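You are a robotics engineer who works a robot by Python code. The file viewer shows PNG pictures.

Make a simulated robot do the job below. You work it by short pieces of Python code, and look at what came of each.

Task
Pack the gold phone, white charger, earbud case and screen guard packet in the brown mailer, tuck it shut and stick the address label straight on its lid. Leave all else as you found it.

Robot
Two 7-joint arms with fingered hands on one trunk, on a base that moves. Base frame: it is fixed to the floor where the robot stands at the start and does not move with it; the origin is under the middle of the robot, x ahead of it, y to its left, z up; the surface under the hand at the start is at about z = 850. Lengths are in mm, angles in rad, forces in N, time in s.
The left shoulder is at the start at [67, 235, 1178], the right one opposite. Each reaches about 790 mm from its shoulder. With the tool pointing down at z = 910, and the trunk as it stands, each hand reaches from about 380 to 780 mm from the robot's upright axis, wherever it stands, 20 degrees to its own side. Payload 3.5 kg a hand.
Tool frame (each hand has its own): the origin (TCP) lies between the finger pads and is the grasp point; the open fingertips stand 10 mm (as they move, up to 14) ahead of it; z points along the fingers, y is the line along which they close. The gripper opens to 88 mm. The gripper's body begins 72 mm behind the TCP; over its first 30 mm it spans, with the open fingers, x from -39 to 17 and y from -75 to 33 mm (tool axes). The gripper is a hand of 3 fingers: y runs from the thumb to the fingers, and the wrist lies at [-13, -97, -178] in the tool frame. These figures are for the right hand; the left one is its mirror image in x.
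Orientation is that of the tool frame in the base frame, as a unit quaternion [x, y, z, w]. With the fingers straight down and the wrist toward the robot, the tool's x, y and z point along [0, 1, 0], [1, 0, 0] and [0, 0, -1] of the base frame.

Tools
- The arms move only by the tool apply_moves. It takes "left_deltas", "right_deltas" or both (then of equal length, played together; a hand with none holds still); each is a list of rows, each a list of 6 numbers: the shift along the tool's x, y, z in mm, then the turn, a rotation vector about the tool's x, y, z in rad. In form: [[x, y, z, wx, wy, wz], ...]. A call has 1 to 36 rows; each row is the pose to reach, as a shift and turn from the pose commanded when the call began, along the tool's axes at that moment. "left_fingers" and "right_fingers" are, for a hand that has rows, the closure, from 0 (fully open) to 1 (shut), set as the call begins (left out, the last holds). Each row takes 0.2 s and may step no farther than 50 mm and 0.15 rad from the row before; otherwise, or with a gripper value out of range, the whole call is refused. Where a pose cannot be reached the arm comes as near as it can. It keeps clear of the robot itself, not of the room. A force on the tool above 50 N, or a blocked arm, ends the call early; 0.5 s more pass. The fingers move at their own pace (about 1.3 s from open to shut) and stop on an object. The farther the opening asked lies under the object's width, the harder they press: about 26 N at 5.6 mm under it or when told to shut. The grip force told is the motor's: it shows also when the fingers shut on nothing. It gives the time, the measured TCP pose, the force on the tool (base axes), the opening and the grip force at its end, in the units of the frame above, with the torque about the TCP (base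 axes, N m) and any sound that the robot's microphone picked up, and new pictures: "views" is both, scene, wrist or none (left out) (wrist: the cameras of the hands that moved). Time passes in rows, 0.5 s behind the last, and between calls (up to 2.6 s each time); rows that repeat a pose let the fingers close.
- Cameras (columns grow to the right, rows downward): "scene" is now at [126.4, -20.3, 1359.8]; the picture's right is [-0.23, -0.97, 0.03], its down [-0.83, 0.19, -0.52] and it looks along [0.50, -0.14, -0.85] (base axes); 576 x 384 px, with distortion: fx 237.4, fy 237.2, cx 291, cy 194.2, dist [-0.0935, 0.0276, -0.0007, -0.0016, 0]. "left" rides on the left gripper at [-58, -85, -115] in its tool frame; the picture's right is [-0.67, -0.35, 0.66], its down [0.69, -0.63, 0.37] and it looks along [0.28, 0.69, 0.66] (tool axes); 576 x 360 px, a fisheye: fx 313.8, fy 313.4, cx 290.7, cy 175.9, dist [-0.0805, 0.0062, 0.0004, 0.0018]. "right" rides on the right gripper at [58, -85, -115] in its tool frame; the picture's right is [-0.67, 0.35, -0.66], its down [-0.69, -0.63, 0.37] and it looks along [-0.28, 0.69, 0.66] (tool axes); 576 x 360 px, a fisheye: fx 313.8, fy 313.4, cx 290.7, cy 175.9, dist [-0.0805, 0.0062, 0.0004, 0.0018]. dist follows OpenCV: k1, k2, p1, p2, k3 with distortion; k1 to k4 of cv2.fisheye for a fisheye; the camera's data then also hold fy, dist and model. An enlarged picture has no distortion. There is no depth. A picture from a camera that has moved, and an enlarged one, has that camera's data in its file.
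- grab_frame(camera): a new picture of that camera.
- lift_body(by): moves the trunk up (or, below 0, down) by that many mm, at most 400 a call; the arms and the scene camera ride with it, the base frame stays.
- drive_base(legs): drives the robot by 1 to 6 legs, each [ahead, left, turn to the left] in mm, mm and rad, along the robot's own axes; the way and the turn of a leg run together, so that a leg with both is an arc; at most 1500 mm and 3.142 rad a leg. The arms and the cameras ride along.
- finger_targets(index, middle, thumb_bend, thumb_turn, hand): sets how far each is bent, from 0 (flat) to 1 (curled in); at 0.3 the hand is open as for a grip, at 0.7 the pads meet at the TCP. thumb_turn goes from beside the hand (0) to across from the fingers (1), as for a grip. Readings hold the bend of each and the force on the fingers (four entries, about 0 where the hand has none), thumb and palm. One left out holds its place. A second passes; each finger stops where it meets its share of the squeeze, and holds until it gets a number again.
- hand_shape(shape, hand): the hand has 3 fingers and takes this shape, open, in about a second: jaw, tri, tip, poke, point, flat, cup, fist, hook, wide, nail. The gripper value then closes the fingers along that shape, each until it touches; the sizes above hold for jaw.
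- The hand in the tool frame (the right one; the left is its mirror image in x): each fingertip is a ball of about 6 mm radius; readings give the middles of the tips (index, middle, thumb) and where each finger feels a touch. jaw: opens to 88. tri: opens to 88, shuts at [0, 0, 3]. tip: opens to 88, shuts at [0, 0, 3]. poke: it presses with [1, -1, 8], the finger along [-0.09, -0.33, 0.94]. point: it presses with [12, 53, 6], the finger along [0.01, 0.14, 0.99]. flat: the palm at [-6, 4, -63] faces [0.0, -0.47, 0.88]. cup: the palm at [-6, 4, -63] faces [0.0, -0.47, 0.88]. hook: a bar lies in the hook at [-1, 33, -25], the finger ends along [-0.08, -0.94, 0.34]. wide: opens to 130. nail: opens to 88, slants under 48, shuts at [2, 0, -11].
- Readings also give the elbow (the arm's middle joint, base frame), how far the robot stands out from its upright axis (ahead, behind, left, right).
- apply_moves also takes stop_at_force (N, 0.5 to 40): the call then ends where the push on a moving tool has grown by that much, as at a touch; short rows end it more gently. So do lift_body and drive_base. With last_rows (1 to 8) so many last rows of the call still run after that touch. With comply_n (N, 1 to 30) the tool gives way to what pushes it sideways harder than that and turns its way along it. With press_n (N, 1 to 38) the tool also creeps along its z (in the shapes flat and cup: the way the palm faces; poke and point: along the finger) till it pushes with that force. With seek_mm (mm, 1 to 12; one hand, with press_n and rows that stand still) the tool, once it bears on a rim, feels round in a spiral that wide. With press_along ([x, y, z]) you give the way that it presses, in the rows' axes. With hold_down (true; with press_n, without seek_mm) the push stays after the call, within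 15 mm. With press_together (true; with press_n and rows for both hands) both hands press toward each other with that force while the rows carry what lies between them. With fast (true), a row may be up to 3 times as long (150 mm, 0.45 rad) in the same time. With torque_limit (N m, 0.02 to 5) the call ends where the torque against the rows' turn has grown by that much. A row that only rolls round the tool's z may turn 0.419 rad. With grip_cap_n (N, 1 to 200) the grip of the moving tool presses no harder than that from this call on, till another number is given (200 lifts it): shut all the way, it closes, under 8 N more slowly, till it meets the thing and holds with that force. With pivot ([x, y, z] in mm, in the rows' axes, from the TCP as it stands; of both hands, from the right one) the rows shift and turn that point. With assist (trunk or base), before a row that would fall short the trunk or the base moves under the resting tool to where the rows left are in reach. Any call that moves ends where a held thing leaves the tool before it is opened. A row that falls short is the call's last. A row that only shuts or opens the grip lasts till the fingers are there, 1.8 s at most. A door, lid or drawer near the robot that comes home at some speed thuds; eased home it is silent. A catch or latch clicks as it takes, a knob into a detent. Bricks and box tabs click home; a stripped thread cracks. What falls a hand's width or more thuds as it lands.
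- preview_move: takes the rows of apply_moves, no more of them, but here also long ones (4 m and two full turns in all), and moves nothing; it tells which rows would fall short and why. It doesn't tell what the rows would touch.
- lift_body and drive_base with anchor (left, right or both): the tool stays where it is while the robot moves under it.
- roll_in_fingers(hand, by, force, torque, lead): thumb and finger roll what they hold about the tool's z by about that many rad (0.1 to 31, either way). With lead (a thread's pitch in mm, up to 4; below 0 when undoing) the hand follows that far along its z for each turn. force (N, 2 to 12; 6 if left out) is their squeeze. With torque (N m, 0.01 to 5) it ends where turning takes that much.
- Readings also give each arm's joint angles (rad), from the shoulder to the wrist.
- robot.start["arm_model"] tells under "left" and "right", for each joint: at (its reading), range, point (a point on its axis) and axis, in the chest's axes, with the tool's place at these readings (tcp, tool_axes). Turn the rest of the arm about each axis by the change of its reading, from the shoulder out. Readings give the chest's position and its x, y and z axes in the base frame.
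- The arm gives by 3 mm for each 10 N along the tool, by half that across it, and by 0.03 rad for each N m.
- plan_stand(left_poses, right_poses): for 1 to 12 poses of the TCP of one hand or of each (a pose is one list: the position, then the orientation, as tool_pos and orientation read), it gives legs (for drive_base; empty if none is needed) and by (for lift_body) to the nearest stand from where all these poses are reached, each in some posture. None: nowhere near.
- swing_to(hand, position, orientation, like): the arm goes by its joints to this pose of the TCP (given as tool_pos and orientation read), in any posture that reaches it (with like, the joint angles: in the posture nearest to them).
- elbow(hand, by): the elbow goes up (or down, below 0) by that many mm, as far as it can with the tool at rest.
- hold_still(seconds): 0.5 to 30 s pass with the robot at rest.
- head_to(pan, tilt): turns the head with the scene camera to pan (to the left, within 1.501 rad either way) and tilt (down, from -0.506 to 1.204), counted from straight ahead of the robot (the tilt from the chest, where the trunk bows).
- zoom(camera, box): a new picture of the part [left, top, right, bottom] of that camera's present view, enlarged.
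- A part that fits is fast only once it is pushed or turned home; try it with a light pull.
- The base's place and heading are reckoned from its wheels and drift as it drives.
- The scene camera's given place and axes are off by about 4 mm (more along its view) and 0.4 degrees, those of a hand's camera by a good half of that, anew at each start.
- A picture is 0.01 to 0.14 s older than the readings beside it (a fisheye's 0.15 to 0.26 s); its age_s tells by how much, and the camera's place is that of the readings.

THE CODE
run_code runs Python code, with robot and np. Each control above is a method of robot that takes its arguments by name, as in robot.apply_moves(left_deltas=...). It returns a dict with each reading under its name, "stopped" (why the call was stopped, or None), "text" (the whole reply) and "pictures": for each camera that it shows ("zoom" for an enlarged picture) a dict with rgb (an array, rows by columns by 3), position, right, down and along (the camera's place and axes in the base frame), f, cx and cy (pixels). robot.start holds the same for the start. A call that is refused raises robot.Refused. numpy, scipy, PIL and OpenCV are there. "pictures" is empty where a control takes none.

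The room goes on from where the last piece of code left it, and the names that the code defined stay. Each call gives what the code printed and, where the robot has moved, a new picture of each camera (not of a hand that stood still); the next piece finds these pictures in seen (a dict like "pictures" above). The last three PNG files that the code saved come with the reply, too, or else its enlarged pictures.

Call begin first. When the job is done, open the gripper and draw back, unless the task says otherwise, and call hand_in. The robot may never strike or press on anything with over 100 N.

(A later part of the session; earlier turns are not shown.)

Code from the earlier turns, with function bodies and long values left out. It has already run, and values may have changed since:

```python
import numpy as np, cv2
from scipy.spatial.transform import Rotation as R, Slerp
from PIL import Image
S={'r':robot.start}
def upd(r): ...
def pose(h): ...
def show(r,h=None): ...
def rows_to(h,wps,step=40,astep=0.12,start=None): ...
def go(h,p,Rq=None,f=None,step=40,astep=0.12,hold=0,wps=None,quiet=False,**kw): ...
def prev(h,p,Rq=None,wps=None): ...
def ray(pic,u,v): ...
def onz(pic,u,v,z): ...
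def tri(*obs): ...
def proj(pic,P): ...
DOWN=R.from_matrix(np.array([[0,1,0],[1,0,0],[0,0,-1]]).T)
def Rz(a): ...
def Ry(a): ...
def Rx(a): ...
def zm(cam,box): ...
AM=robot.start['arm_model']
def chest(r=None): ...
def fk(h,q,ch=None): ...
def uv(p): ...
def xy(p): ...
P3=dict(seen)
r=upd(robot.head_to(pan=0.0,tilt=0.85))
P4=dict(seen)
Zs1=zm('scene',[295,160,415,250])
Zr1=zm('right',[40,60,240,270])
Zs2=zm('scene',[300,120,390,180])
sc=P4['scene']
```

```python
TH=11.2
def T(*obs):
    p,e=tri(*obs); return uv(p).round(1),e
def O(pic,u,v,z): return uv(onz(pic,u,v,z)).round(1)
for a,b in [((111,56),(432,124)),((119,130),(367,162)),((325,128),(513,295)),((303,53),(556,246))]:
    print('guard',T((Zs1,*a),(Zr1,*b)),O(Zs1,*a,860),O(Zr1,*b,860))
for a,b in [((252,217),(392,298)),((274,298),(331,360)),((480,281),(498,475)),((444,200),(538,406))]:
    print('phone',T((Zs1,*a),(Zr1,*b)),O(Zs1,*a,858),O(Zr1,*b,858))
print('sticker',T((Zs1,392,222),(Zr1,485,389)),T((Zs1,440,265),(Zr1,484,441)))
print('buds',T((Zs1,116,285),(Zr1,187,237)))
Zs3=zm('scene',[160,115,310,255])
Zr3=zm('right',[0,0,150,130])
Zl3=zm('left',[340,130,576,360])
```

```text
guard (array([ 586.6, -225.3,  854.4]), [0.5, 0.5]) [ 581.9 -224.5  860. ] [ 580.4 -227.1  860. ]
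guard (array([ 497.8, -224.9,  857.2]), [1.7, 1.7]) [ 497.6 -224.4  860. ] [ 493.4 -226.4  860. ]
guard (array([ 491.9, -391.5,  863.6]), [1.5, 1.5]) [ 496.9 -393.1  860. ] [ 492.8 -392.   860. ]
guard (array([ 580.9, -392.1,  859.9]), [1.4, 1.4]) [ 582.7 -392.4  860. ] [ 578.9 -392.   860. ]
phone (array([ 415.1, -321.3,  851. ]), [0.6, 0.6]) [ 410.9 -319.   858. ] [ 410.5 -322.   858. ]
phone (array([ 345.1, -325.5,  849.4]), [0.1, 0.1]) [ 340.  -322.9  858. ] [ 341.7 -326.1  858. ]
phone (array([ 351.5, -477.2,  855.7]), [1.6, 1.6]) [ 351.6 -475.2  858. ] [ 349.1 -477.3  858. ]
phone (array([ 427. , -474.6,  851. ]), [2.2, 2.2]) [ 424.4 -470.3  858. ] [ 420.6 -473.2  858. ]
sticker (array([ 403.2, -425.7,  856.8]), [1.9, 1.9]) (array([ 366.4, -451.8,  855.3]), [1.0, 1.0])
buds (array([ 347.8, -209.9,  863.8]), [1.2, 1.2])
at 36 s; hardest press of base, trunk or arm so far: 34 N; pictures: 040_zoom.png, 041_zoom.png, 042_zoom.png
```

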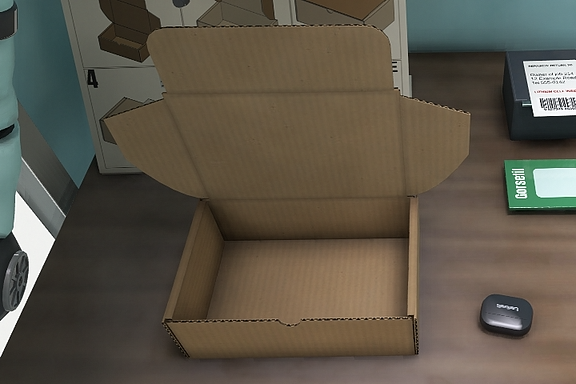

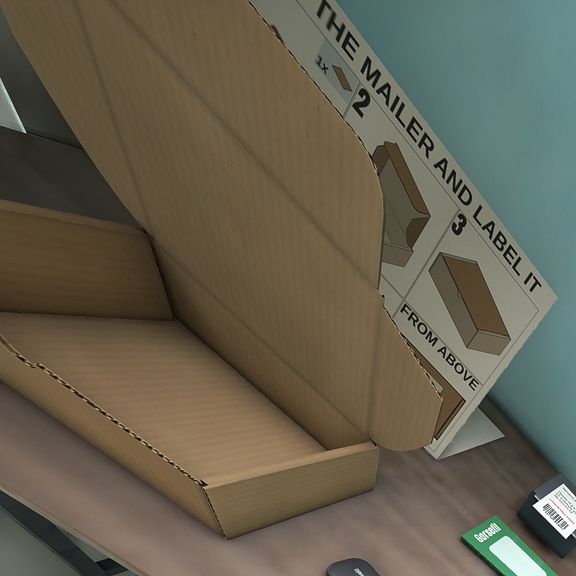

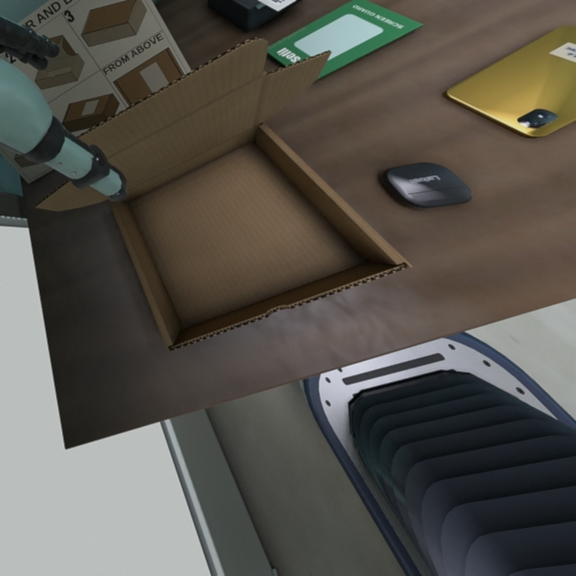

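```python
print('FR top',T((Zs3,417,318),(Zr3,205,488),(Zl3,411,266)))
print('FL top',T((Zs3,164,321),(Zl3,170,349)))
print('FR bot',T((Zs3,418,355),(Zr3,227,538)))
print('BR top outer',T((Zs3,419,196),(Zr3,380,448),(Zl3,265,123)))
print('BL top inner',T((Zs3,208,199),(Zr3,150,234),(Zl3,128,203)))
print('BL floor inner',T((Zs3,224,240),(Zr3,175,320),(Zl3,135,218)))
print('notch',T((Zs3,291,325),(Zr3,25,363),(Zl3,283,307)))
print('R flap tip',T((Zs3,470,113),(Zr3,443,401),(Zl3,331,51)))
print('R flap root',T((Zs3,400,97),(Zr3,384,296),(Zl3,264,75)))
print('L flap tip',T((Zs3,104,115),(Zl3,35,208)))
print('R tuck top',T((Zs3,385,28),(Zl3,264,38)))
print('R hinge',T((Zs3,408,196),(Zr3,370,441)))
print(O(Zs3,188,358,850),O(Zs3,418,355,850),O(Zr3,227,538,850),O(Zr3,375,489,850))
print('poster',T((Zs3,100,172),(Zl3,22,182)),O(Zr3,437,460,850),O(Zr3,505,437,850))
```

```text
FR top (array([ 294.4, -114.9,  934.8]), [3.5, 3.6, 2.9])
FL top (array([293.5, 129.4, 940. ]), [2.9, 2.9])
FR bot (array([ 300.6, -109.7,  846.3]), [0.0, 0.0])
BR top outer (array([ 450.1, -116.6,  935.5]), [4.7, 4.3, 3.7])
BL top inner (array([436.3, 106.1, 950.8]), [11.4, 8.4, 8.0])
BL floor inner (array([434.2, 114.7, 873.1]), [8.5, 12.6, 12.3])
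notch (array([294.3,   5.5, 925.8]), [7.3, 3.5, 4.8])
R flap tip (array([ 451.6, -170.9, 1056.4]), [5.4, 3.7, 2.9])
R flap root (array([ 452. , -101.9, 1082.9]), [3.8, 4.3, 2.2])
L flap tip (array([ 445.3,  183.4, 1067.5]), [2.3, 2.3])
R tuck top (array([ 445.1,  -89.9, 1161.2]), [0.4, 0.4])
R hinge (array([462.9, -99.3, 921.4]), [2.0, 2.0])
[299.4 138.9 850. ] [ 298.8 -109.8  850. ] [ 299.5 -111.9  850. ] [ 460.5 -113.9  850. ]
poster (array([577.2, 326.6, 852.3]), [3.2, 3.2]) [ 585.  -102.7  850. ] [ 774.  -100.8  850. ]
at 36 s; hardest press of base, trunk or arm so far: 34 N; pictures: none, as the robot has not moved
```

```python
import datetime; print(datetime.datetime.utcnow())
def fing(h,f,n=3,**kw):
    r=upd(robot.apply_moves(**{h+'_deltas':[[0]*6]*n,h+'_fingers':f},**kw)); return r
FT={}
for shp in ['jaw','wide','tip','nail']:
    r=upd(robot.hand_shape(shape=shp,hand='right'))
    for f in [0,0.15,0.3,0.45,0.6,0.8,1.0]:
        r=fing('right',f,1)
        FT[shp,f]=r['right_fingertips']
        print(shp,f,r['right_grip_width'],r['right_fingertips'],r['right_bend'])
r=upd(robot.hand_shape(shape='jaw',hand='right'))
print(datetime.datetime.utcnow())
```

```text
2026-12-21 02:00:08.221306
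jaw 0 87.4 [[5.4, 49.1, 2.5], [-8.6, 50.5, 3.5], [-0.5, -50.0, 0.1]] [0.3, 0.3, 0.3, 0.97]
jaw 0.15 75.4 [[4.4, 42.5, 4.5], [-8.9, 43.8, 3.0], [-0.4, -42.6, 2.9]] [0.37, 0.35, 0.36, 0.98]
jaw 0.3 60.3 [[4.5, 36.4, 2.9], [-9.0, 37.6, 3.3], [-0.2, -36.9, 1.6]] [0.43, 0.42, 0.43, 0.99]
jaw 0.45 47.0 [[5.3, 29.6, 3.2], [-8.5, 29.7, 2.7], [-0.5, -30.2, 2.2]] [0.49, 0.48, 0.49, 1.0]
jaw 0.6 32.7 [[4.1, 22.9, 3.7], [-9.6, 22.5, 3.9], [0.0, -23.3, 3.3]] [0.54, 0.54, 0.56, 1.0]
jaw 0.8 14.6 [[5.1, 14.6, 3.7], [-9.1, 14.1, 3.7], [-0.3, -14.7, 3.2]] [0.62, 0.62, 0.63, 1.0]
jaw 1.0 0.0 [[6.9, 1.5, 2.8], [-9.9, 1.4, 2.8], [-1.4, -2.4, 2.0]] [0.7, 0.71, 0.7, 1.0]
wide 0 129.7 [[5.2, 70.0, -12.4], [-9.2, 71.2, -10.9], [-1.4, -71.1, -12.3]] [0.13, 0.15, 0.0, 1.0]
wide 0.15 110.1 [[5.8, 60.6, -4.3], [-8.8, 59.9, -2.8], [0.3, -61.7, -5.2]] [0.22, 0.23, 0.0, 1.0]
wide 0.3 89.0 [[4.8, 48.6, 3.5], [-9.0, 51.4, 2.9], [-0.1, -51.6, 1.6]] [0.3, 0.29, 0.35, 0.97]
wide 0.45 75.0 [[4.8, 40.3, 4.5], [-9.0, 42.2, 2.9], [0.4, -41.5, 3.1]] [0.36, 0.37, 0.37, 0.98]
wide 0.6 51.1 [[4.8, 31.0, 3.5], [-8.9, 30.8, 2.8], [-0.5, -31.9, 3.7]] [0.47, 0.47, 0.47, 1.0]
wide 0.8 24.5 [[4.9, 15.8, 2.5], [-9.3, 19.4, 2.9], [-0.1, -13.9, 1.1]] [0.61, 0.59, 0.6, 1.0]
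wide 1.0 0.0 [[3.5, -0.2, 2.4], [-10.0, -0.2, 1.8], [-2.7, -3.0, 2.0]] [0.71, 0.72, 0.7, 1.0]
tip 0 80.9 [[-0.8, 48.6, 2.2], [-8.1, -3.2, -40.5], [0.8, -49.9, 0.8]] [0.31, 0.93, 0.34, 0.98]
tip 0.15 74.3 [[0.3, 36.4, 4.6], [-6.9, -4.3, -41.4], [0.2, -35.2, 4.4]] [0.4, 0.94, 0.37, 1.0]
tip 0.3 57.7 [[0.3, 33.4, 4.1], [-8.2, -3.0, -39.9], [-0.2, -33.1, 3.1]] [0.45, 0.93, 0.43, 1.0]
tip 0.45 34.7 [[0.8, 20.8, 3.1], [-8.2, -3.0, -39.9], [1.3, -21.7, 2.0]] [0.56, 0.93, 0.55, 1.0]
tip 0.6 33.9 [[0.1, 22.3, 2.9], [-6.8, -3.2, -39.5], [0.0, -24.1, 2.2]] [0.54, 0.93, 0.55, 1.0]
tip 0.8 16.8 [[-0.8, 13.9, 2.7], [-6.8, -3.2, -39.5], [0.3, -14.6, 2.0]] [0.63, 0.93, 0.62, 1.0]
tip 1.0 0.0 [[0.8, 2.2, 3.1], [-6.8, -3.2, -39.5], [0.1, -6.7, 2.0]] [0.7, 0.93, 0.7, 1.0]
nail 0 87.5 [[0.7, 49.3, 2.2], [-6.8, -3.2, -39.5], [0.3, -50.0, 0.5]] [0.3, 0.93, 0.33, 0.97]
nail 0.15 74.1 [[0.6, 43.8, 2.9], [-6.8, -3.2, -39.5], [0.0, -45.3, 1.9]] [0.36, 0.93, 0.36, 0.98]
nail 0.3 61.1 [[-0.2, 36.8, -2.7], [-7.6, -3.0, -38.8], [0.3, -36.8, -2.9]] [0.45, 0.93, 0.38, 1.0]
nail 0.45 47.4 [[-0.4, 29.1, -9.9], [-7.6, -3.1, -40.2], [0.8, -28.6, -11.2]] [0.56, 0.93, 0.38, 1.0]
nail 0.6 34.4 [[1.8, 22.9, -11.6], [-7.6, -3.1, -40.2], [0.7, -22.8, -11.4]] [0.63, 0.93, 0.43, 1.0]
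nail 0.8 16.6 [[1.6, 13.0, -11.0], [-7.1, -2.8, -40.8], [2.3, -14.4, -12.0]] [0.72, 0.93, 0.5, 1.0]
nail 1.0 0.2 [[3.4, 3.5, -9.1], [-7.0, -2.5, -38.9], [1.7, -6.5, -10.4]] [0.76, 0.93, 0.55, 1.0]
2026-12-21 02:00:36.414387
at 73 s; hardest press of base, trunk or arm so far: 34 N; pictures: scene, right
```

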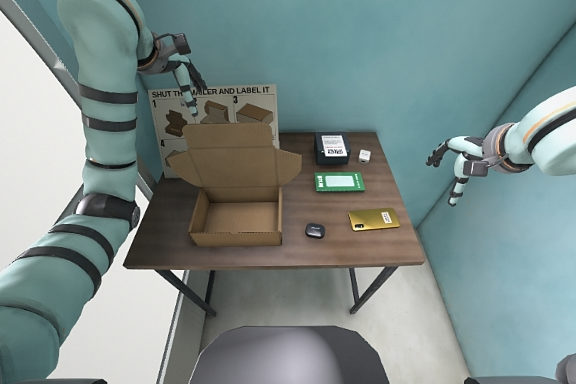

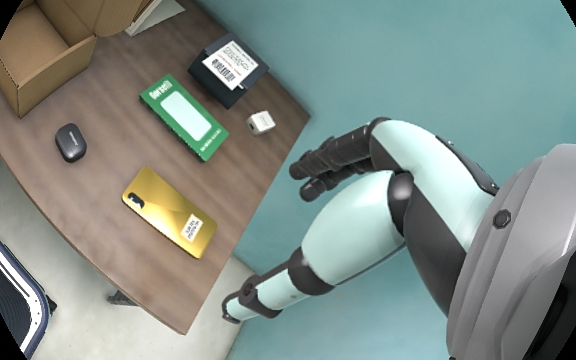

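```python
def poseU(h):
    p,Rq=pose(h); return uv(p),Rz(-TH)*Rq
def W(p,Rq): return (None if p is None else xy(p), None if Rq is None else Rz(TH)*Rq)
def showU(r=None,h=None):
    r=r or S['r']
    for hh in ([h] if h else ['left','right']):
        p=uv(r[hh+'_tool_pos']);M=(Rz(-TH)*R.from_quat(r[hh+'_orientation'])).as_matrix()
        print(hh,'uv',p.round(1),'z',M[:,2].round(2),'y',M[:,1].round(2),'F',uv(r[hh+'_contact_force']).round(1),'w',r[hh+'_grip_width'],'gf',r[hh+'_grip_force'],'ff',r.get(hh+'_finger forces'),'elb',uv(r[hh+'_elbow']).round(0))
    ex={k:v for k,v in r.items() if k not in robot.start and k not in ('hardest press of base, trunk or arm so far','stops so far')}
    if r['stopped'] or ex: print('  stopped:',r['stopped'],ex)
def gu(h,p=None,Rq=None,wps=None,quiet=False,**kw):
    w=[W(*x) for x in (wps if wps else [(p,Rq)])]
    r=go(h,None,wps=w,quiet=True,**kw)
    if not quiet: showU(r,h)
    return r
def pu(h,p=None,Rq=None,wps=None):
    return prev(h,None,wps=[W(*x) for x in (wps if wps else [(p,Rq)])])
def tipsU(h,r=None):
    r=r or S['r']; p=uv(r[h+'_tool_pos']);Rq=Rz(-TH)*R.from_quat(r[h+'_orientation'])
    return (p+Rq.apply(np.array(r[h+'_fingertips']))).round(1)
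def PS(p,Rq):
    a,b=W(p,Rq); return [float(x) for x in a]+[float(x) for x in b.as_quat()]
print(O(Zs2,385,192,878),O(Zs2,445,198,878),O(Zs2,433,255,878),O(Zs2,371,243,878),O(Zs2,364,273,850),O(Zs2,424,285,850))
r=robot.plan_stand(right_poses=[PS([383,-398,860],DOWN),PS([539,-308,860],DOWN),PS([345,-210,865],DOWN),PS([380,12,865],DOWN),PS([380,12,1000],DOWN)]);print(r['text'])
r=robot.plan_stand(right_poses=[PS([690,-445,865],DOWN),PS([380,12,885],DOWN),PS([380,12,1000],DOWN)]);print(r['text'])
showU()
```

```text
[ 687.  -414.3  878. ] [ 680.7 -450.   878. ] [ 629.6 -431.1  878. ] [ 640.8 -396.4  878. ] [ 644.6 -399.2  850. ] [ 633.4 -433.6  850. ]
legs: [[75.0, 0.0, 0.0]]
by: -100.0
legs: [[150.0, 0.0, 0.0]]
by: -200.0
left uv [ 440.3   49.1 1224.9] z [ 0.03 -0.23 -0.97] y [1.   0.07 0.02] F [-0.2 -0.5  0.8] w 87.9 gf 0.0 ff [0.1, 0.0, 0.0, 0.1, 0.0, 0.0] elb [ 202.  175. 1154.]
right uv [ 259.5 -414.6 1163. ] z [ 0.  0. -1.] y [ 1.   -0.02  0.  ] F [0.6 0.3 0.2] w 77.8 gf 0.1 ff [0.0, 0.1, 0.1, 0.1, 0.0, 0.0] elb [  -9. -659. 1329.]
at 73 s; hardest press of base, trunk or arm so far: 34 N; pictures: scene, right
```

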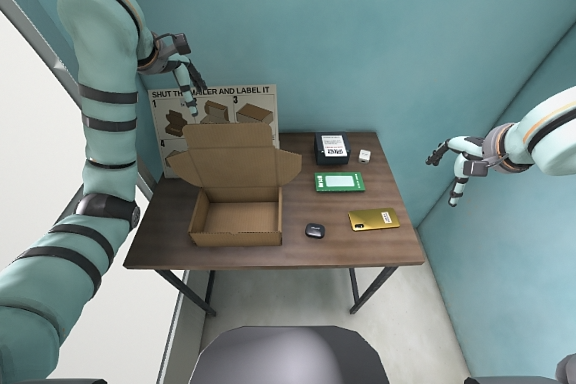

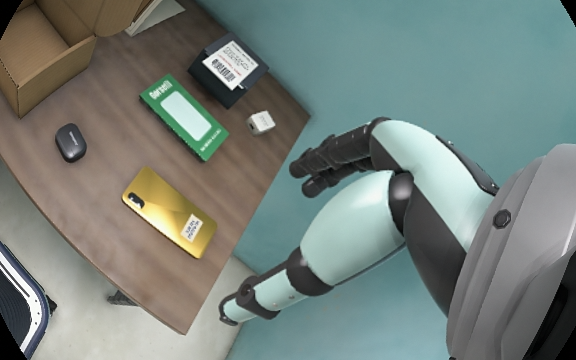

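```python
from scipy.optimize import least_squares
def ik(h,pU,RU,q0=None,elb=None,we=0.05,ch=None):
    p,Rq=W(pU,RU); lim=np.array(AM[h]['range'])
    q0=np.array(S['r'][h+'_joint angles']) if q0 is None else np.array(q0)
    def f(q):
        pp,RR,pts,_=fk(h,q,ch)
        e=list(pp-p)+list((RR*Rq.inv()).as_rotvec()*300)+list((q-q0)*1.0)
        if elb is not None: e+=list((uv(pts[3])-np.array(elb))*we)
        return e
    s=least_squares(f,np.clip(q0,lim[:,0]+.06,lim[:,1]-.06),bounds=(lim[:,0]+.05,lim[:,1]-.05))
    pp,RR,pts,_=fk(h,s.x,ch)
    return s.x,round(float(np.linalg.norm(pp-p)),1),round(float((RR*Rq.inv()).magnitude()),3),uv(pts[3]).round(0),uv(pts[5]).round(0)
def jpath(h,q1,n=7):
    q0=np.array(S['r'][h+'_joint angles'])
    for t in np.linspace(0,1,n):
        p,Rq,pts,_=fk(h,q0+(np.array(q1)-q0)*t);print('tcp',uv(p).round(0),'elb',uv(pts[3]).round(0),'wr',uv(pts[5]).round(0))
print(uv(S['r']['chest position']))
for p,Rq in [([300,200,1220],Ry(-45)*DOWN),([280,200,1250],Ry(-70)*DOWN),([250,200,1150],Ry(-30)*DOWN),([330,220,1200],Ry(-30)*DOWN)]:
    print(p,ik('left',p,Rq,elb=[-50,200,1000]))
```

```text
[-123.442 -129.693 1270.1  ]
[300, 200, 1220] (array([-1.102,  1.769,  0.994,  2.463,  0.244, -0.896,  2.047]), 16.9, 0.023, array([ -92.,  403., 1353.]), array([ 122.,  225., 1279.]))
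[280, 200, 1250] (array([-1.102,  1.827,  0.654,  2.463, -0.513, -1.359,  2.746]), 27.5, 0.045, array([ -79.,  402., 1351.]), array([ 103.,  234., 1207.]))
[250, 200, 1150] (array([-1.102,  1.707,  0.894,  2.463,  0.502, -0.762,  1.736]), 35.2, 0.057, array([-109.,  405., 1342.]), array([ 111.,  241., 1257.]))
[330, 220, 1200] (array([ 0.398,  0.478,  0.495,  2.411,  1.281, -2.101,  0.832]), 0.4, 0.001, array([  57.,  250., 1036.]), array([ 157.,  233., 1305.]))
at 73 s; hardest press of base, trunk or arm so far: 34 N; pictures: none, as the robot has not moved
```

```python
pu('left',wps=[([400,120,1230],Ry(-15)*DOWN),([350,180,1230],Ry(-30)*DOWN),([310,210,1230],Ry(-35)*DOWN)])
r=gu('left',[410,100,1230],Ry(-15)*DOWN); print(r['left_joint angles'])
if uv(r['left_elbow'])[1]<250:
    r=gu('left',[370,150,1230],Ry(-25)*DOWN); print(r['left_joint angles'])
```

```text
every row is in reach
left fingertips at the last pose, as now bent (base frame): [[303.0, 270.0, 1258.0], [302.0, 284.0, 1258.0], [222.0, 259.0, 1202.0]]
left uv [ 409.3  101.9 1232. ] z [ 0.26  0.   -0.97] y [0.97 0.   0.26] F [0.  0.1 0.6] w 87.9 gf 0.0 ff [0.1, 0.0, 0.0, 0.0, 0.0, 0.0] elb [ 174.  235. 1138.]
  stopped: None {"left joints allow a turn about the tool's z of": [2.094, -0.349]}
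[0.881, 0.595, -0.038, 2.068, 1.456, -2.485, 1.475]
left uv [ 368.4  149.5 1231.3] z [ 0.43  0.   -0.9 ] y [ 0.9  -0.    0.43] F [ 0.2 -0.2 -0.3] w 87.9 gf 0.1 ff [0.1, 0.0, 0.1, 0.1, 0.0, 0.0] elb [ 121.  267. 1099.]
  stopped: None {"left joints allow a turn about the tool's z of": [2.443, -0.349]}
[0.648, 0.634, 0.157, 2.316, 1.33, -2.29, 1.255]
at 77 s; hardest press of base, trunk or arm so far: 34 N; pictures: scene, left
```

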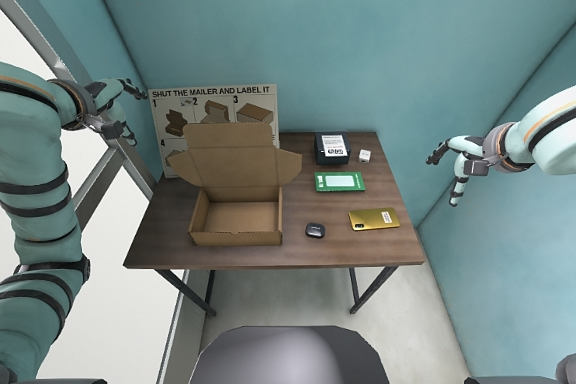

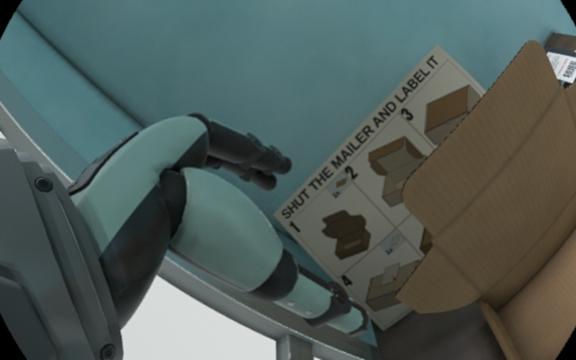

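```python
for q1 in [[0.3,0.15,0.2,2.45,1.3,-1.0,1.25],[0.3,0.15,0.0,2.4,1.57,-0.3,1.57],[0.1,0.1,0.0,2.4,0.3,-0.3,2.6],[0.1,0.1,0.0,2.4,1.4,-1.5,1.3],[-0.2,0.1,0.0,2.45,1.4,-1.0,1.3]]:
    p,Rq,pts,_=fk('left',q1);print(q1,uv(p).round(0),(Rz(-TH)*Rq).as_matrix()[:,2],(Rz(-TH)*Rq).as_matrix()[:,1],'elb',uv(pts[3]).round(0),'wr',uv(pts[5]).round(0))
```

```text
[0.3, 0.15, 0.2, 2.45, 1.3, -1.0, 1.25] [ 289.    4. 1318.] [ 0.225 -0.962  0.155] [0.864 0.27  0.425] elb [ 29. 155. 989.] wr [ 171.  149. 1238.]
[0.3, 0.15, 0.0, 2.4, 1.57, -0.3, 1.57] [ 248.   27. 1402.] [-0.186 -0.423  0.887] [ 0.981 -0.123  0.148] elb [ 29. 150. 988.] wr [ 185.  103. 1225.]
[0.1, 0.1, 0.0, 2.4, 0.3, -0.3, 2.6] [ 308.   82. 1318.] [ 0.284 -0.38   0.88 ] [ 0.946  0.259 -0.194] elb [-33. 141. 971.] wr [ 168.  113. 1175.]
[0.1, 0.1, 0.0, 2.4, 1.4, -1.5, 1.3] [ 260.  -65. 1144.] [-0.022 -0.961 -0.276] [ 0.997 -0.041  0.065] elb [-33. 141. 971.] wr [ 168.  113. 1174.]
[-0.2, 0.1, 0.0, 2.45, 1.4, -1.0, 1.3] [ 244.  -22. 1154.] [ 0.173 -0.969  0.178] [ 0.981  0.154 -0.115] elb [-128.  144.  971.] wr [ 117.  133. 1121.]
at 77 s; hardest press of base, trunk or arm so far: 34 N; pictures: none, as the robot has not moved
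```

```python
for p,Rq in [([330,210,1330],Ry(-60)*DOWN),([320,200,1370],Ry(-80)*DOWN),([300,200,1420],Ry(-100)*DOWN),([330,220,1260],Ry(-35)*DOWN)]:
    print(p,ik('left',p,Rq,elb=[20,150,1000]))
pu('left',wps=[([350,180,1290],Ry(-50)*DOWN),([320,200,1370],Ry(-80)*DOWN)])
```

```text
[330, 210, 1330] (array([ 0.449,  0.615,  0.507,  2.463,  1.003, -1.539,  0.71 ]), 9.1, 0.012, array([  66.,  284., 1064.]), array([ 136.,  230., 1338.]))
[320, 200, 1370] (array([ 0.272,  0.726,  0.402,  2.463,  0.496, -0.893,  0.786]), 15.9, 0.021, array([  16.,  315., 1064.]), array([ 143.,  224., 1306.]))
[300, 200, 1420] (array([ 0.367,  0.433,  0.449,  2.463,  0.407, -0.558,  0.406]), 7.2, 0.012, array([  48.,  240., 1025.]), array([ 149.,  217., 1293.]))
[330, 220, 1260] (array([ 0.659,  0.369,  0.604,  2.416,  1.408, -2.425,  0.895]), 0.4, 0.001, array([ 125.,  210., 1064.]), array([ 149.,  233., 1350.]))
every row is in reach
left fingertips at the last pose, as now bent (base frame): [[288.0, 256.0, 1416.0], [286.0, 270.0, 1417.0], [269.0, 257.0, 1319.0]]
at 77 s; hardest press of base, trunk or arm so far: 34 N; pictures: scene
```

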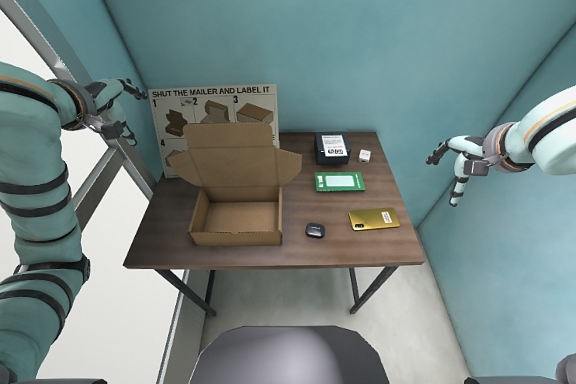

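```python
def swingU(h,p,Rq,like=None):
    a,b=W(p,Rq); kw={} if like is None else dict(like=[float(x) for x in like])
    r=upd(robot.swing_to(hand=h,position=[float(x) for x in a],orientation=[float(x) for x in b.as_quat()],**kw)); showU(r,h); print(r[h+'_joint angles']); return r
s=ik('left',[350,215,1320],Ry(-50)*DOWN,elb=[100,170,1000]);print(s);jpath('left',s[0],4)
if s[1]<2 and s[3][1]<260:
    swingU('left',[350,215,1320],Ry(-50)*DOWN,s[0])
    r=upd(robot.lift_body(by=-80)); showU(r); print(uv(r['chest position']))
```

```text
(array([ 0.724,  0.341,  0.603,  2.407,  1.146, -2.065,  0.637]), 0.3, 0.001, array([ 141.,  198., 1074.]), array([ 152.,  228., 1360.]))
tcp [ 365.  152. 1233.] elb [ 119.  269. 1097.] wr [ 201.  165. 1351.]
tcp [ 364.  165. 1271.] elb [ 128.  246. 1088.] wr [ 184.  185. 1363.]
tcp [ 359.  186. 1300.] elb [ 135.  222. 1080.] wr [ 168.  207. 1366.]
tcp [ 350.  215. 1320.] elb [ 141.  198. 1074.] wr [ 152.  228. 1360.]
left uv [ 358.5  223.7 1228.8] z [ 0.5   0.   -0.87] y [0.84 0.25 0.48] F [0.6 0.4 0.2] w 87.9 gf 0.1 ff [0.0, 0.0, 0.0, 0.0, 0.1, 0.0] elb [  55.  330. 1109.]
  stopped: stopped (left hand): the arm was blocked (forearm on something outside); the commanded pose is now the measured one {'the left forearm leant on something, up to 73 N': '', 'stopped (left hand)': 'the arm was blocked (forearm on something outside); the commanded pose is now the measured one'}
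[0.436, 0.848, 0.278, 2.321, 1.208, -2.004, 1.333]
left uv [ 362.1  221.3 1229. ] z [ 0.49  0.   -0.87] y [0.84 0.25 0.48] F [ 0.9 -0.4 -0.2] w 87.9 gf 0.1 ff [0.0, 0.0, 0.1, 0.1, 0.0, 0.0] elb [  60.  328. 1107.]
right uv [ 257.8 -418.6 1162. ] z [ 0.  0. -1.] y [ 1.   -0.02  0.  ] F [-0.3  0.1  0.3] w 83.0 gf 0.1 ff [0.1, 0.0, 0.0, 0.0, 0.0, 0.1] elb [ -15. -659. 1332.]
  stopped: the arm was blocked (left forearm on something outside, left, 1.11 m up); the commanded pose is now the measured one {'the left forearm leant on something, up to 26 N': ''}
[-123.575 -131.91  1268.1  ]
at 79 s; hardest press of base, trunk or arm so far: 35 N; pictures: scene, right, left
```

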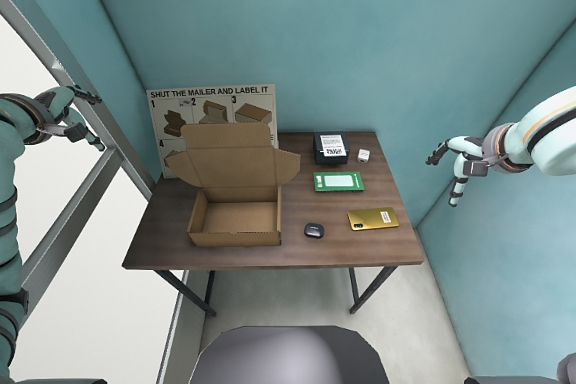

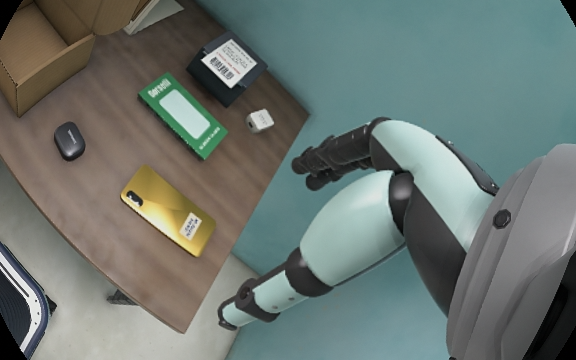

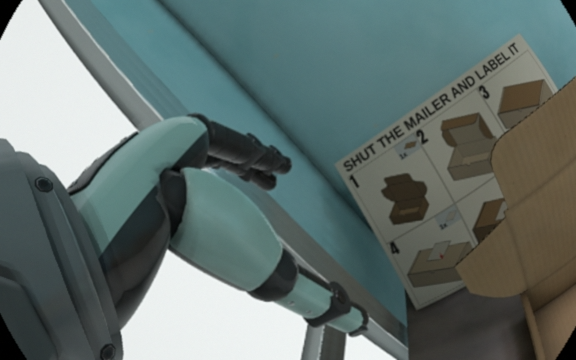

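```python
class Stop(Exception): pass
def chk(r):
    if r['stopped']: showU(r); raise Stop(r['stopped'])
    return r
r=chk(upd(robot.drive_base(legs=[[0,-110,0]]))); showU(r)
r=chk(upd(robot.drive_base(legs=[[25,0,0.24]]))); showU(r); b=r['robot x, y, heading']; print(b,uv([b[0],b[1],0]),np.degrees(b[2])-TH)
_,_,pts,_=fk('left',r['left_joint angles']);print('L shoulder',uv(pts[1]),'upper arm',np.linalg.norm(pts[3]-pts[1]))
```

```text
left uv [ 359.2  114.1 1228.6] z [ 0.49 -0.   -0.87] y [0.84 0.25 0.48] F [-0.3 -0.3  0.4] w 87.9 gf 0.0 ff [0.0, 0.0, 0.0, 0.0, 0.1, 0.1] elb [  56.  221. 1109.]
right uv [ 257.  -527.6 1160.9] z [ 0.    0.01 -1.  ] y [ 1.   -0.02  0.  ] F [1.  0.7 0.3] w 83.0 gf 0.1 ff [0.1, 0.0, 0.0, 0.0, 0.0, 0.0] elb [ -12. -768. 1331.]
  stopped: None {'the left forearm leant on something, up to 9 N': ''}
left uv [ 285.4  221.9 1228.2] z [ 0.48  0.12 -0.87] y [0.76 0.45 0.48] F [ 0.2  0.7 -0.7] w 87.9 gf 0.1 ff [0.0, 0.0, 0.0, 0.0, 0.0, 0.1] elb [ -34.  250. 1108.]
right uv [ 341.2 -425.8 1163. ] z [ 0.  0. -1.] y [0.97 0.22 0.  ] F [ 0.7 -0.4  0.6] w 83.0 gf 0.0 ff [0.0, 0.0, 0.1, 0.0, 0.0, 0.0] elb [ 138. -725. 1331.]
[-37.3, -248.9, 0.422] [ -84.935 -236.915    0.   ] 12.97881895452074
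L shoulder [-108.79     7.529 1268.902] upper arm 302.4511093398314
at 82 s; hardest press of base, trunk or arm so far: 35 N; pictures: scene, right, left
```

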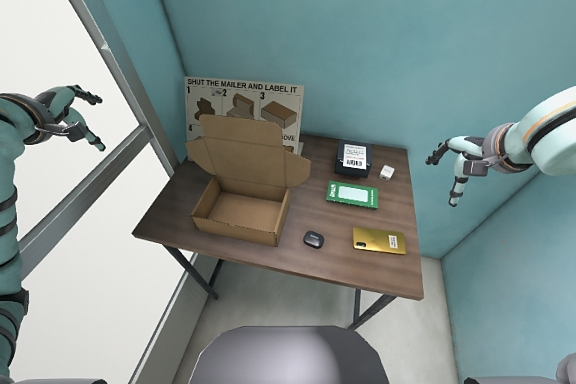

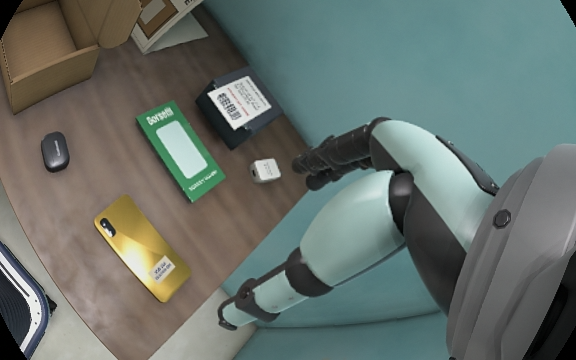

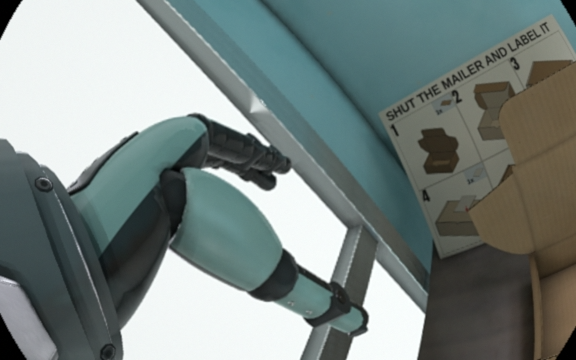

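```python
P5=dict(seen)
r=chk(upd(robot.lift_body(by=-80))); showU(r); print(uv(r['chest position']))
r=chk(upd(robot.lift_body(by=-60))); showU(r); print(uv(r['chest position']))
sc=P5['scene']
for n,(u,v) in dict(tabFR=(423,299),tabBR=(408,148),tabFL=(132,234)).items():
    print(n,uv(onz(sc,u,v,850)))
pu('right',wps=[([383,-398,1000],DOWN),([383,-398,860],DOWN)])
pu('right',wps=[([340,-300,1020],DOWN),([378,12,1020],DOWN),([378,12,860],DOWN)])
pu('right',wps=[([662,-423,1000],DOWN),([662,-423,865],DOWN)])
```

```text
left uv [ 285.1  220.1 1148.8] z [ 0.48  0.12 -0.87] y [0.76 0.44 0.48] F [ 0.7 -0.1 -0.2] w 87.9 gf 0.1 ff [0.0, 0.1, 0.0, 0.0, 0.0, 0.1] elb [ -95.  303. 1128.]
right uv [ 339.5 -424.7 1083.7] z [ 0.  0. -1.] y [0.97 0.22 0.  ] F [-0.   0.4 -0.6] w 83.0 gf 0.1 ff [0.0, 0.0, 0.0, 0.1, 0.0, 0.0] elb [ 135. -724. 1262.]
[ -82.703 -234.91  1187.7  ]
left uv [ 285.6  219.4 1088.9] z [ 0.48  0.12 -0.87] y [0.76 0.44 0.48] F [-0.3 -0.1 -0.1] w 87.9 gf 0.0 ff [0.0, 0.0, 0.0, 0.0, 0.1, 0.1] elb [-111.  315. 1105.]
right uv [ 350.3 -423.3 1003.8] z [-0.05 -0.01 -1.  ] y [ 0.97  0.23 -0.05] F [ 0.9 -1.1 -0.2] w 83.0 gf 0.2 ff [0.0, 0.0, 0.0, 0.1, 0.1, 0.1] elb [ 178. -718. 1117.]
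  stopped: None {'the right hand was carried 11.0 mm aside': ''}
[ -61.317 -229.358 1127.   ]
tabFR [ 234.336 -511.072  850.   ]
tabBR [ 848.31  -520.083  850.   ]
tabFL [233.91  340.451 850.   ]
every row is in reach
right fingertips at the last pose, as now bent (base frame): [[502.0, -302.0, 856.0], [504.0, -316.0, 855.0], [404.0, -326.0, 857.0]]
right hand would fall short: row 1, 2, 3 (row 1: joint 4 at its end (1 is at the shoulder); short by 32.0 mm and 0.052 rad; another posture of the arm reaches the last pose; with assist the robot looks for a place from which the rows are in reach)
right fingertips at the last pose, as now bent (base frame): [[418.0, 99.0, 856.0], [421.0, 85.0, 855.0], [321.0, 75.0, 857.0]]
every row is in reach
right fingertips at the last pose, as now bent (base frame): [[780.0, -273.0, 861.0], [783.0, -287.0, 860.0], [683.0, -297.0, 862.0]]
at 85 s; hardest press of base, trunk or arm so far: 35 N; pictures: scene, right, left
```

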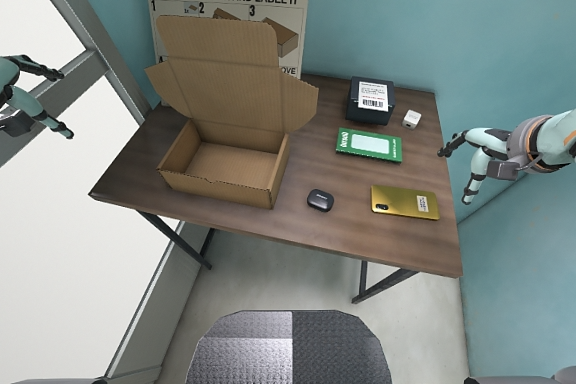

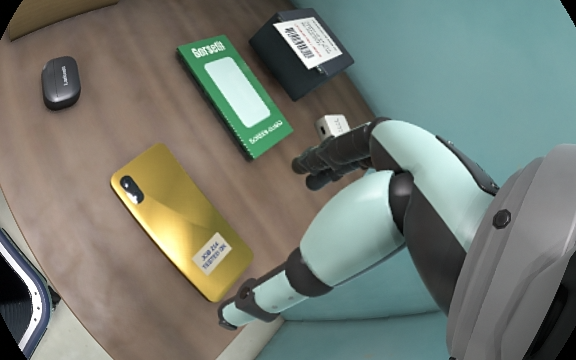

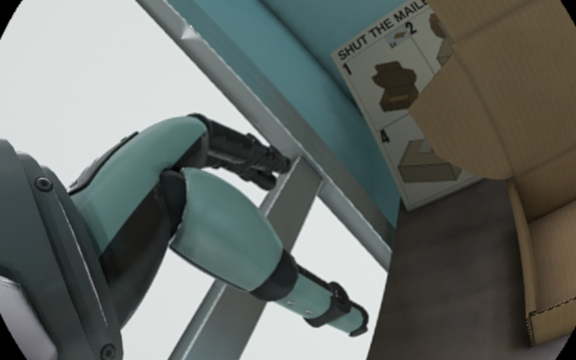

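```python
r=chk(upd(robot.elbow(hand='left',by=-110))); showU(r,'left'); print(r['left_joint angles'])
P6=dict(seen)
Zs1=zm('scene',[355,165,455,235])
Zr1=zm('right',[90,130,270,310])
```

```text
left uv [ 285.6  221.3 1088.4] z [ 0.48  0.12 -0.87] y [0.76 0.44 0.48] F [-0.7 -0.5  0.3] w 87.9 gf 0.1 ff [0.0, 0.0, 0.0, 0.0, 0.1, 0.0] elb [-47. 286. 996.]
[0.391, 1.073, 0.393, 2.438, 1.339, -1.941, 1.496]
at 86 s; hardest press of base, trunk or arm so far: 35 N; pictures: scene, 099_zoom.png, 100_zoom.png
```

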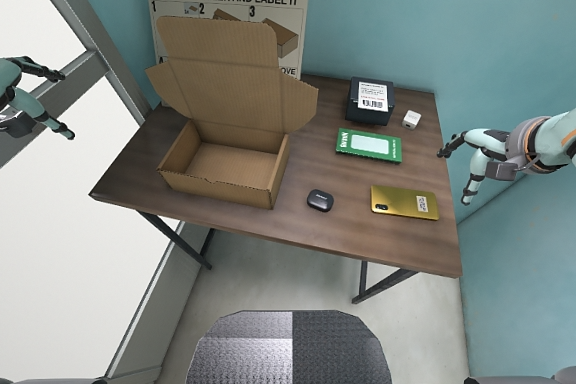

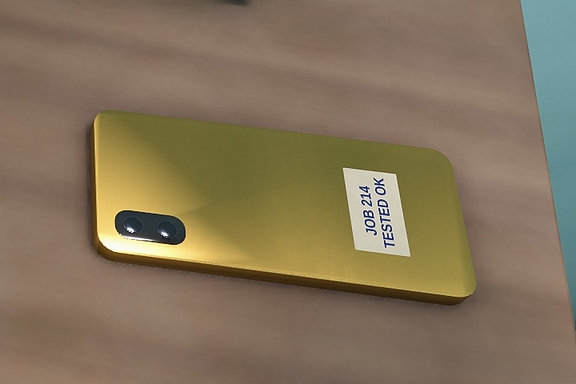

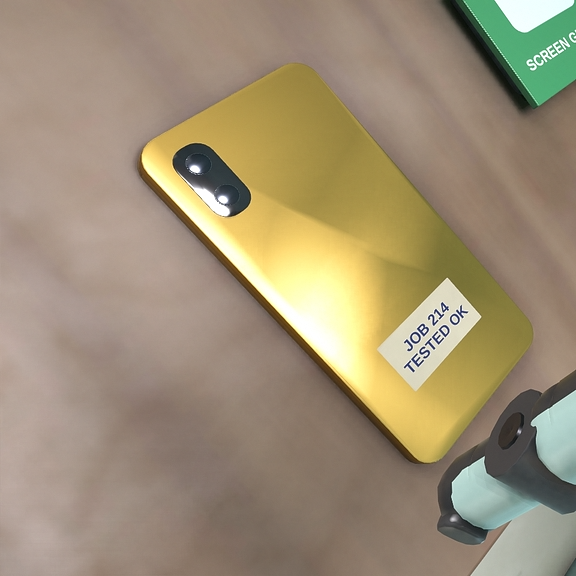

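```python
from PIL import ImageDraw
def ortho(pic,z,u0,u1,v0,v1,s=3,grid=20):
    us=np.arange(u1,u0,-1/s);vs=np.arange(v1,v0,-1/s)
    U,V=np.meshgrid(us,vs,indexing='ij')
    P=xy(np.stack([U.ravel(),V.ravel(),np.full(U.size,z)],1))
    px=proj(pic,P).astype(np.float32).reshape(U.shape+(2,))
    im=cv2.remap(np.ascontiguousarray(pic['rgb']),px[...,0],px[...,1],cv2.INTER_CUBIC)
    im=Image.fromarray(im);d=ImageDraw.Draw(im,'RGBA')
    for u in np.arange(np.ceil(u0/grid)*grid,u1,grid):
        y=(u1-u)*s;d.line([(0,y),(im.width,y)],fill=(0,255,255,90));d.text((2,y-10),str(int(u)),fill=(255,255,255))
    for v in np.arange(np.ceil(v0/grid)*grid,v1,grid):
        x=(v1-v)*s;d.line([(x,0),(x,im.height)],fill=(0,255,255,90));d.text((x+2,2),str(int(v)),fill=(255,255,255))
    return im
def stack(ims,name,horiz=False):
    if horiz:
        o=Image.new('RGB',(sum(i.width for i in ims),max(i.height for i in ims)));x=0
        for i in ims:o.paste(i,(x,0));x+=i.width
    else:
        o=Image.new('RGB',(max(i.width for i in ims),sum(i.height for i in ims)));y=0
        for i in ims:o.paste(i,(0,y));y+=i.height
    o.save(name)
for a,b in [((343,167),(449,278)),((397,173),(477,312)),((412,257),(415,391)),((353,250),(378,348))]: print(T((Zs1,*a),(Zr1,*b)))
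stack([ortho(Zs1,858,320,440,-500,-300,4),ortho(Zr1,858,320,440,-500,-300,4)],'a.png')
```

```text
(array([ 404.6, -424.1,  853.8]), [1.7, 1.7])
(array([ 398.2, -440.1,  866.1]), [1.1, 1.1])
(array([ 362.5, -446.7,  859.7]), [1.1, 1.1])
(array([ 364.4, -426.4,  853.1]), [1.3, 1.3])
at 86 s; hardest press of base, trunk or arm so far: 35 N; pictures: a.png
```

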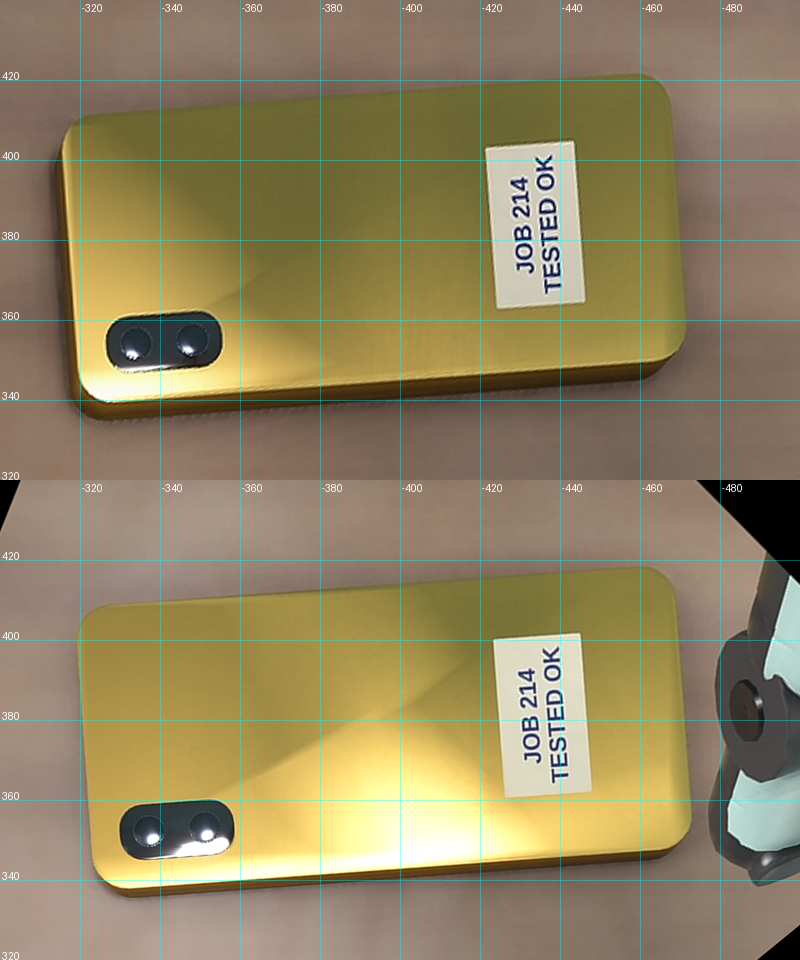

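```python
RP=Rz(4.1)*DOWN
chk(gu('right',[378.5,-396,930],RP,f=0.0))
r=chk(gu('right',[378.5,-396,880],RP,step=15,hold=2,stop_at_force=5,views='both'))
print(tipsU('right'))
zm('scene',[350,150,470,240])
```

```text
right uv [ 378.7 -397.4  929.2] z [ 0. -0. -1.] y [1.   0.07 0.  ] F [-0.9 -0.3 -0.4] w 83.0 gf 0.0 ff [0.0, 0.0, 0.0, 0.0, 0.1, 0.1] elb [ 202. -652.  963.]
  stopped: None {"right joints allow a turn about the tool's z of": [0.524, -2.618]}
right uv [ 376.8 -395.2  879.3] z [-0.  0. -1.] y [ 1.    0.07 -0.  ] F [-0.1  0.9 -0.5] w 83.0 gf 0.1 ff [0.0, 0.0, 0.0, 0.1, 0.0, 0.0] elb [ 164. -639.  917.]
  stopped: None {'left_mean force': [0.34, -0.24, 0.21], 'right_mean force': [0.19, 0.14, -0.04], "right joints allow a turn about the tool's z of": [0.349, -5.585]}
[[ 426.7 -386.8  876.7]
 [ 427.2 -400.7  875.4]
 [ 326.7 -398.7  877.8]]
at 91 s; hardest press of base, trunk or arm so far: 35 N; pictures: scene, right, 104_zoom.png
```

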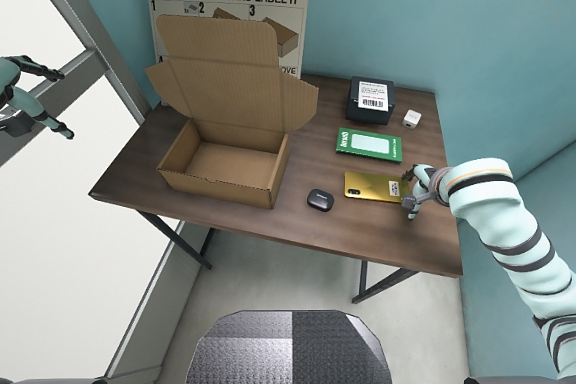

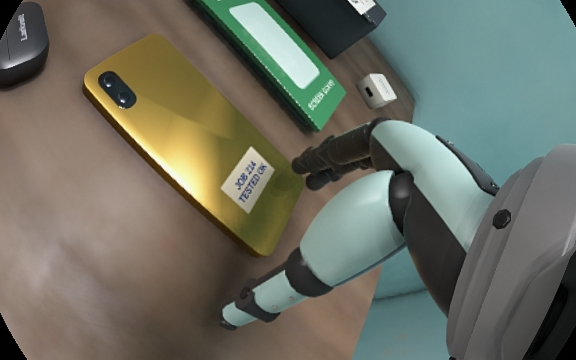

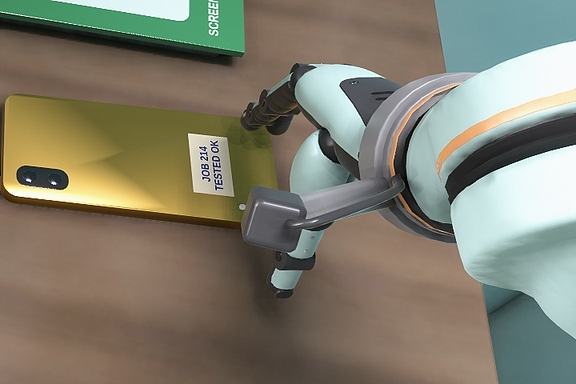

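```python
print(r['text'])
a=robot.grab_frame(camera='right')['pictures']['right']
chk(gu('right',[378.5,-396,950],RP))
r=upd(robot.hold_still(seconds=2))
Zr1=zm('right',[60,60,300,300]); Zs1=zm('scene',[325,150,425,225])
stack([ortho(a,858,320,460,-450,-230,3.5),ortho(Zr1,858,320,460,-450,-230,3.5),ortho(Zs1,858,320,460,-450,-230,3.5)],'a.png')
```

```text
time_s: 90.8
left_tool_pos: [236.9, 273.3, 1087.7]
left_orientation: [0.413, 0.874, 0.195, 0.163]
left_contact_force: [0.4, 0.9, -0.5]
left_mean force: [0.34, -0.24, 0.21]
left_ft_torque: [0.01, 0.0, 0.0]
left_grip_width: 87.9
left_grip_force: 0.2
left_shape: jaw
left_bend: [0.3, 0.3, 0.3, 0.97]
left_finger forces: [0.0, 0.0, 0.1, 0.0, 0.0, 0.0]
left_fingertips: [[-4.5, 48.8, 1.8], [8.7, 50.2, 3.2], [-0.2, -49.3, 1.3]]
left_joint angles: [0.393, 1.077, 0.393, 2.438, 1.344, -1.944, 1.499]
left_elbow: [-104.0, 273.4, 997.2]
right_tool_pos: [446.4, -314.5, 879.3]
right_orientation: [0.608, 0.794, 0.0, -0.001]
right_contact_force: [-0.3, 0.9, -0.5]
right_mean force: [0.19, 0.14, -0.04]
right_ft_torque: [0.01, -0.01, 0.0]
right_grip_width: 83.0
right_grip_force: 0.1
right_shape: jaw
right_bend: [0.3, 0.3, 0.33, 0.97]
right_finger forces: [0.0, 0.0, 0.0, 0.1, 0.0, 0.0]
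right_fingertips: [[5.0, 50.4, 2.5], [-8.9, 49.9, 3.8], [-0.1, -50.2, 1.6]]
right_joint angles: [0.349, 0.819, -0.19, 2.449, 1.267, -2.225, 1.689]
right_elbow: [284.9, -594.8, 917.0]
right joints allow a turn about the tool's z of: [0.349, -5.585]
trunk travel left (down, up): [-204.0, 251.0]
robot x, y, heading: [-37.4, -248.9, 0.422]
stands out: [515.0, 259.0, 581.0, 522.0]
chest position: [-16.1, -237.5, 1125.7]
chest axes: [[0.8997, 0.403, -0.168], [-0.4089, 0.9126, -0.0003], [0.1532, 0.069, 0.9858]]
head pan, tilt: [0.0, 0.852]
hardest press of base, trunk or arm so far: 35 N
stops so far: 3
right uv [ 378.2 -395.2  949.4] z [-0. -0. -1.] y [ 1.    0.08 -0.  ] F [ 0.  -0.3 -0.2] w 83.0 gf 0.1 ff [0.0, 0.0, 0.0, 0.0, 0.0, 0.0] elb [ 216. -654.  984.]
  stopped: None {"right joints allow a turn about the tool's z of": [0.524, -2.443]}
at 94 s; hardest press of base, trunk or arm so far: 35 N; pictures: scene, right, a.png
```

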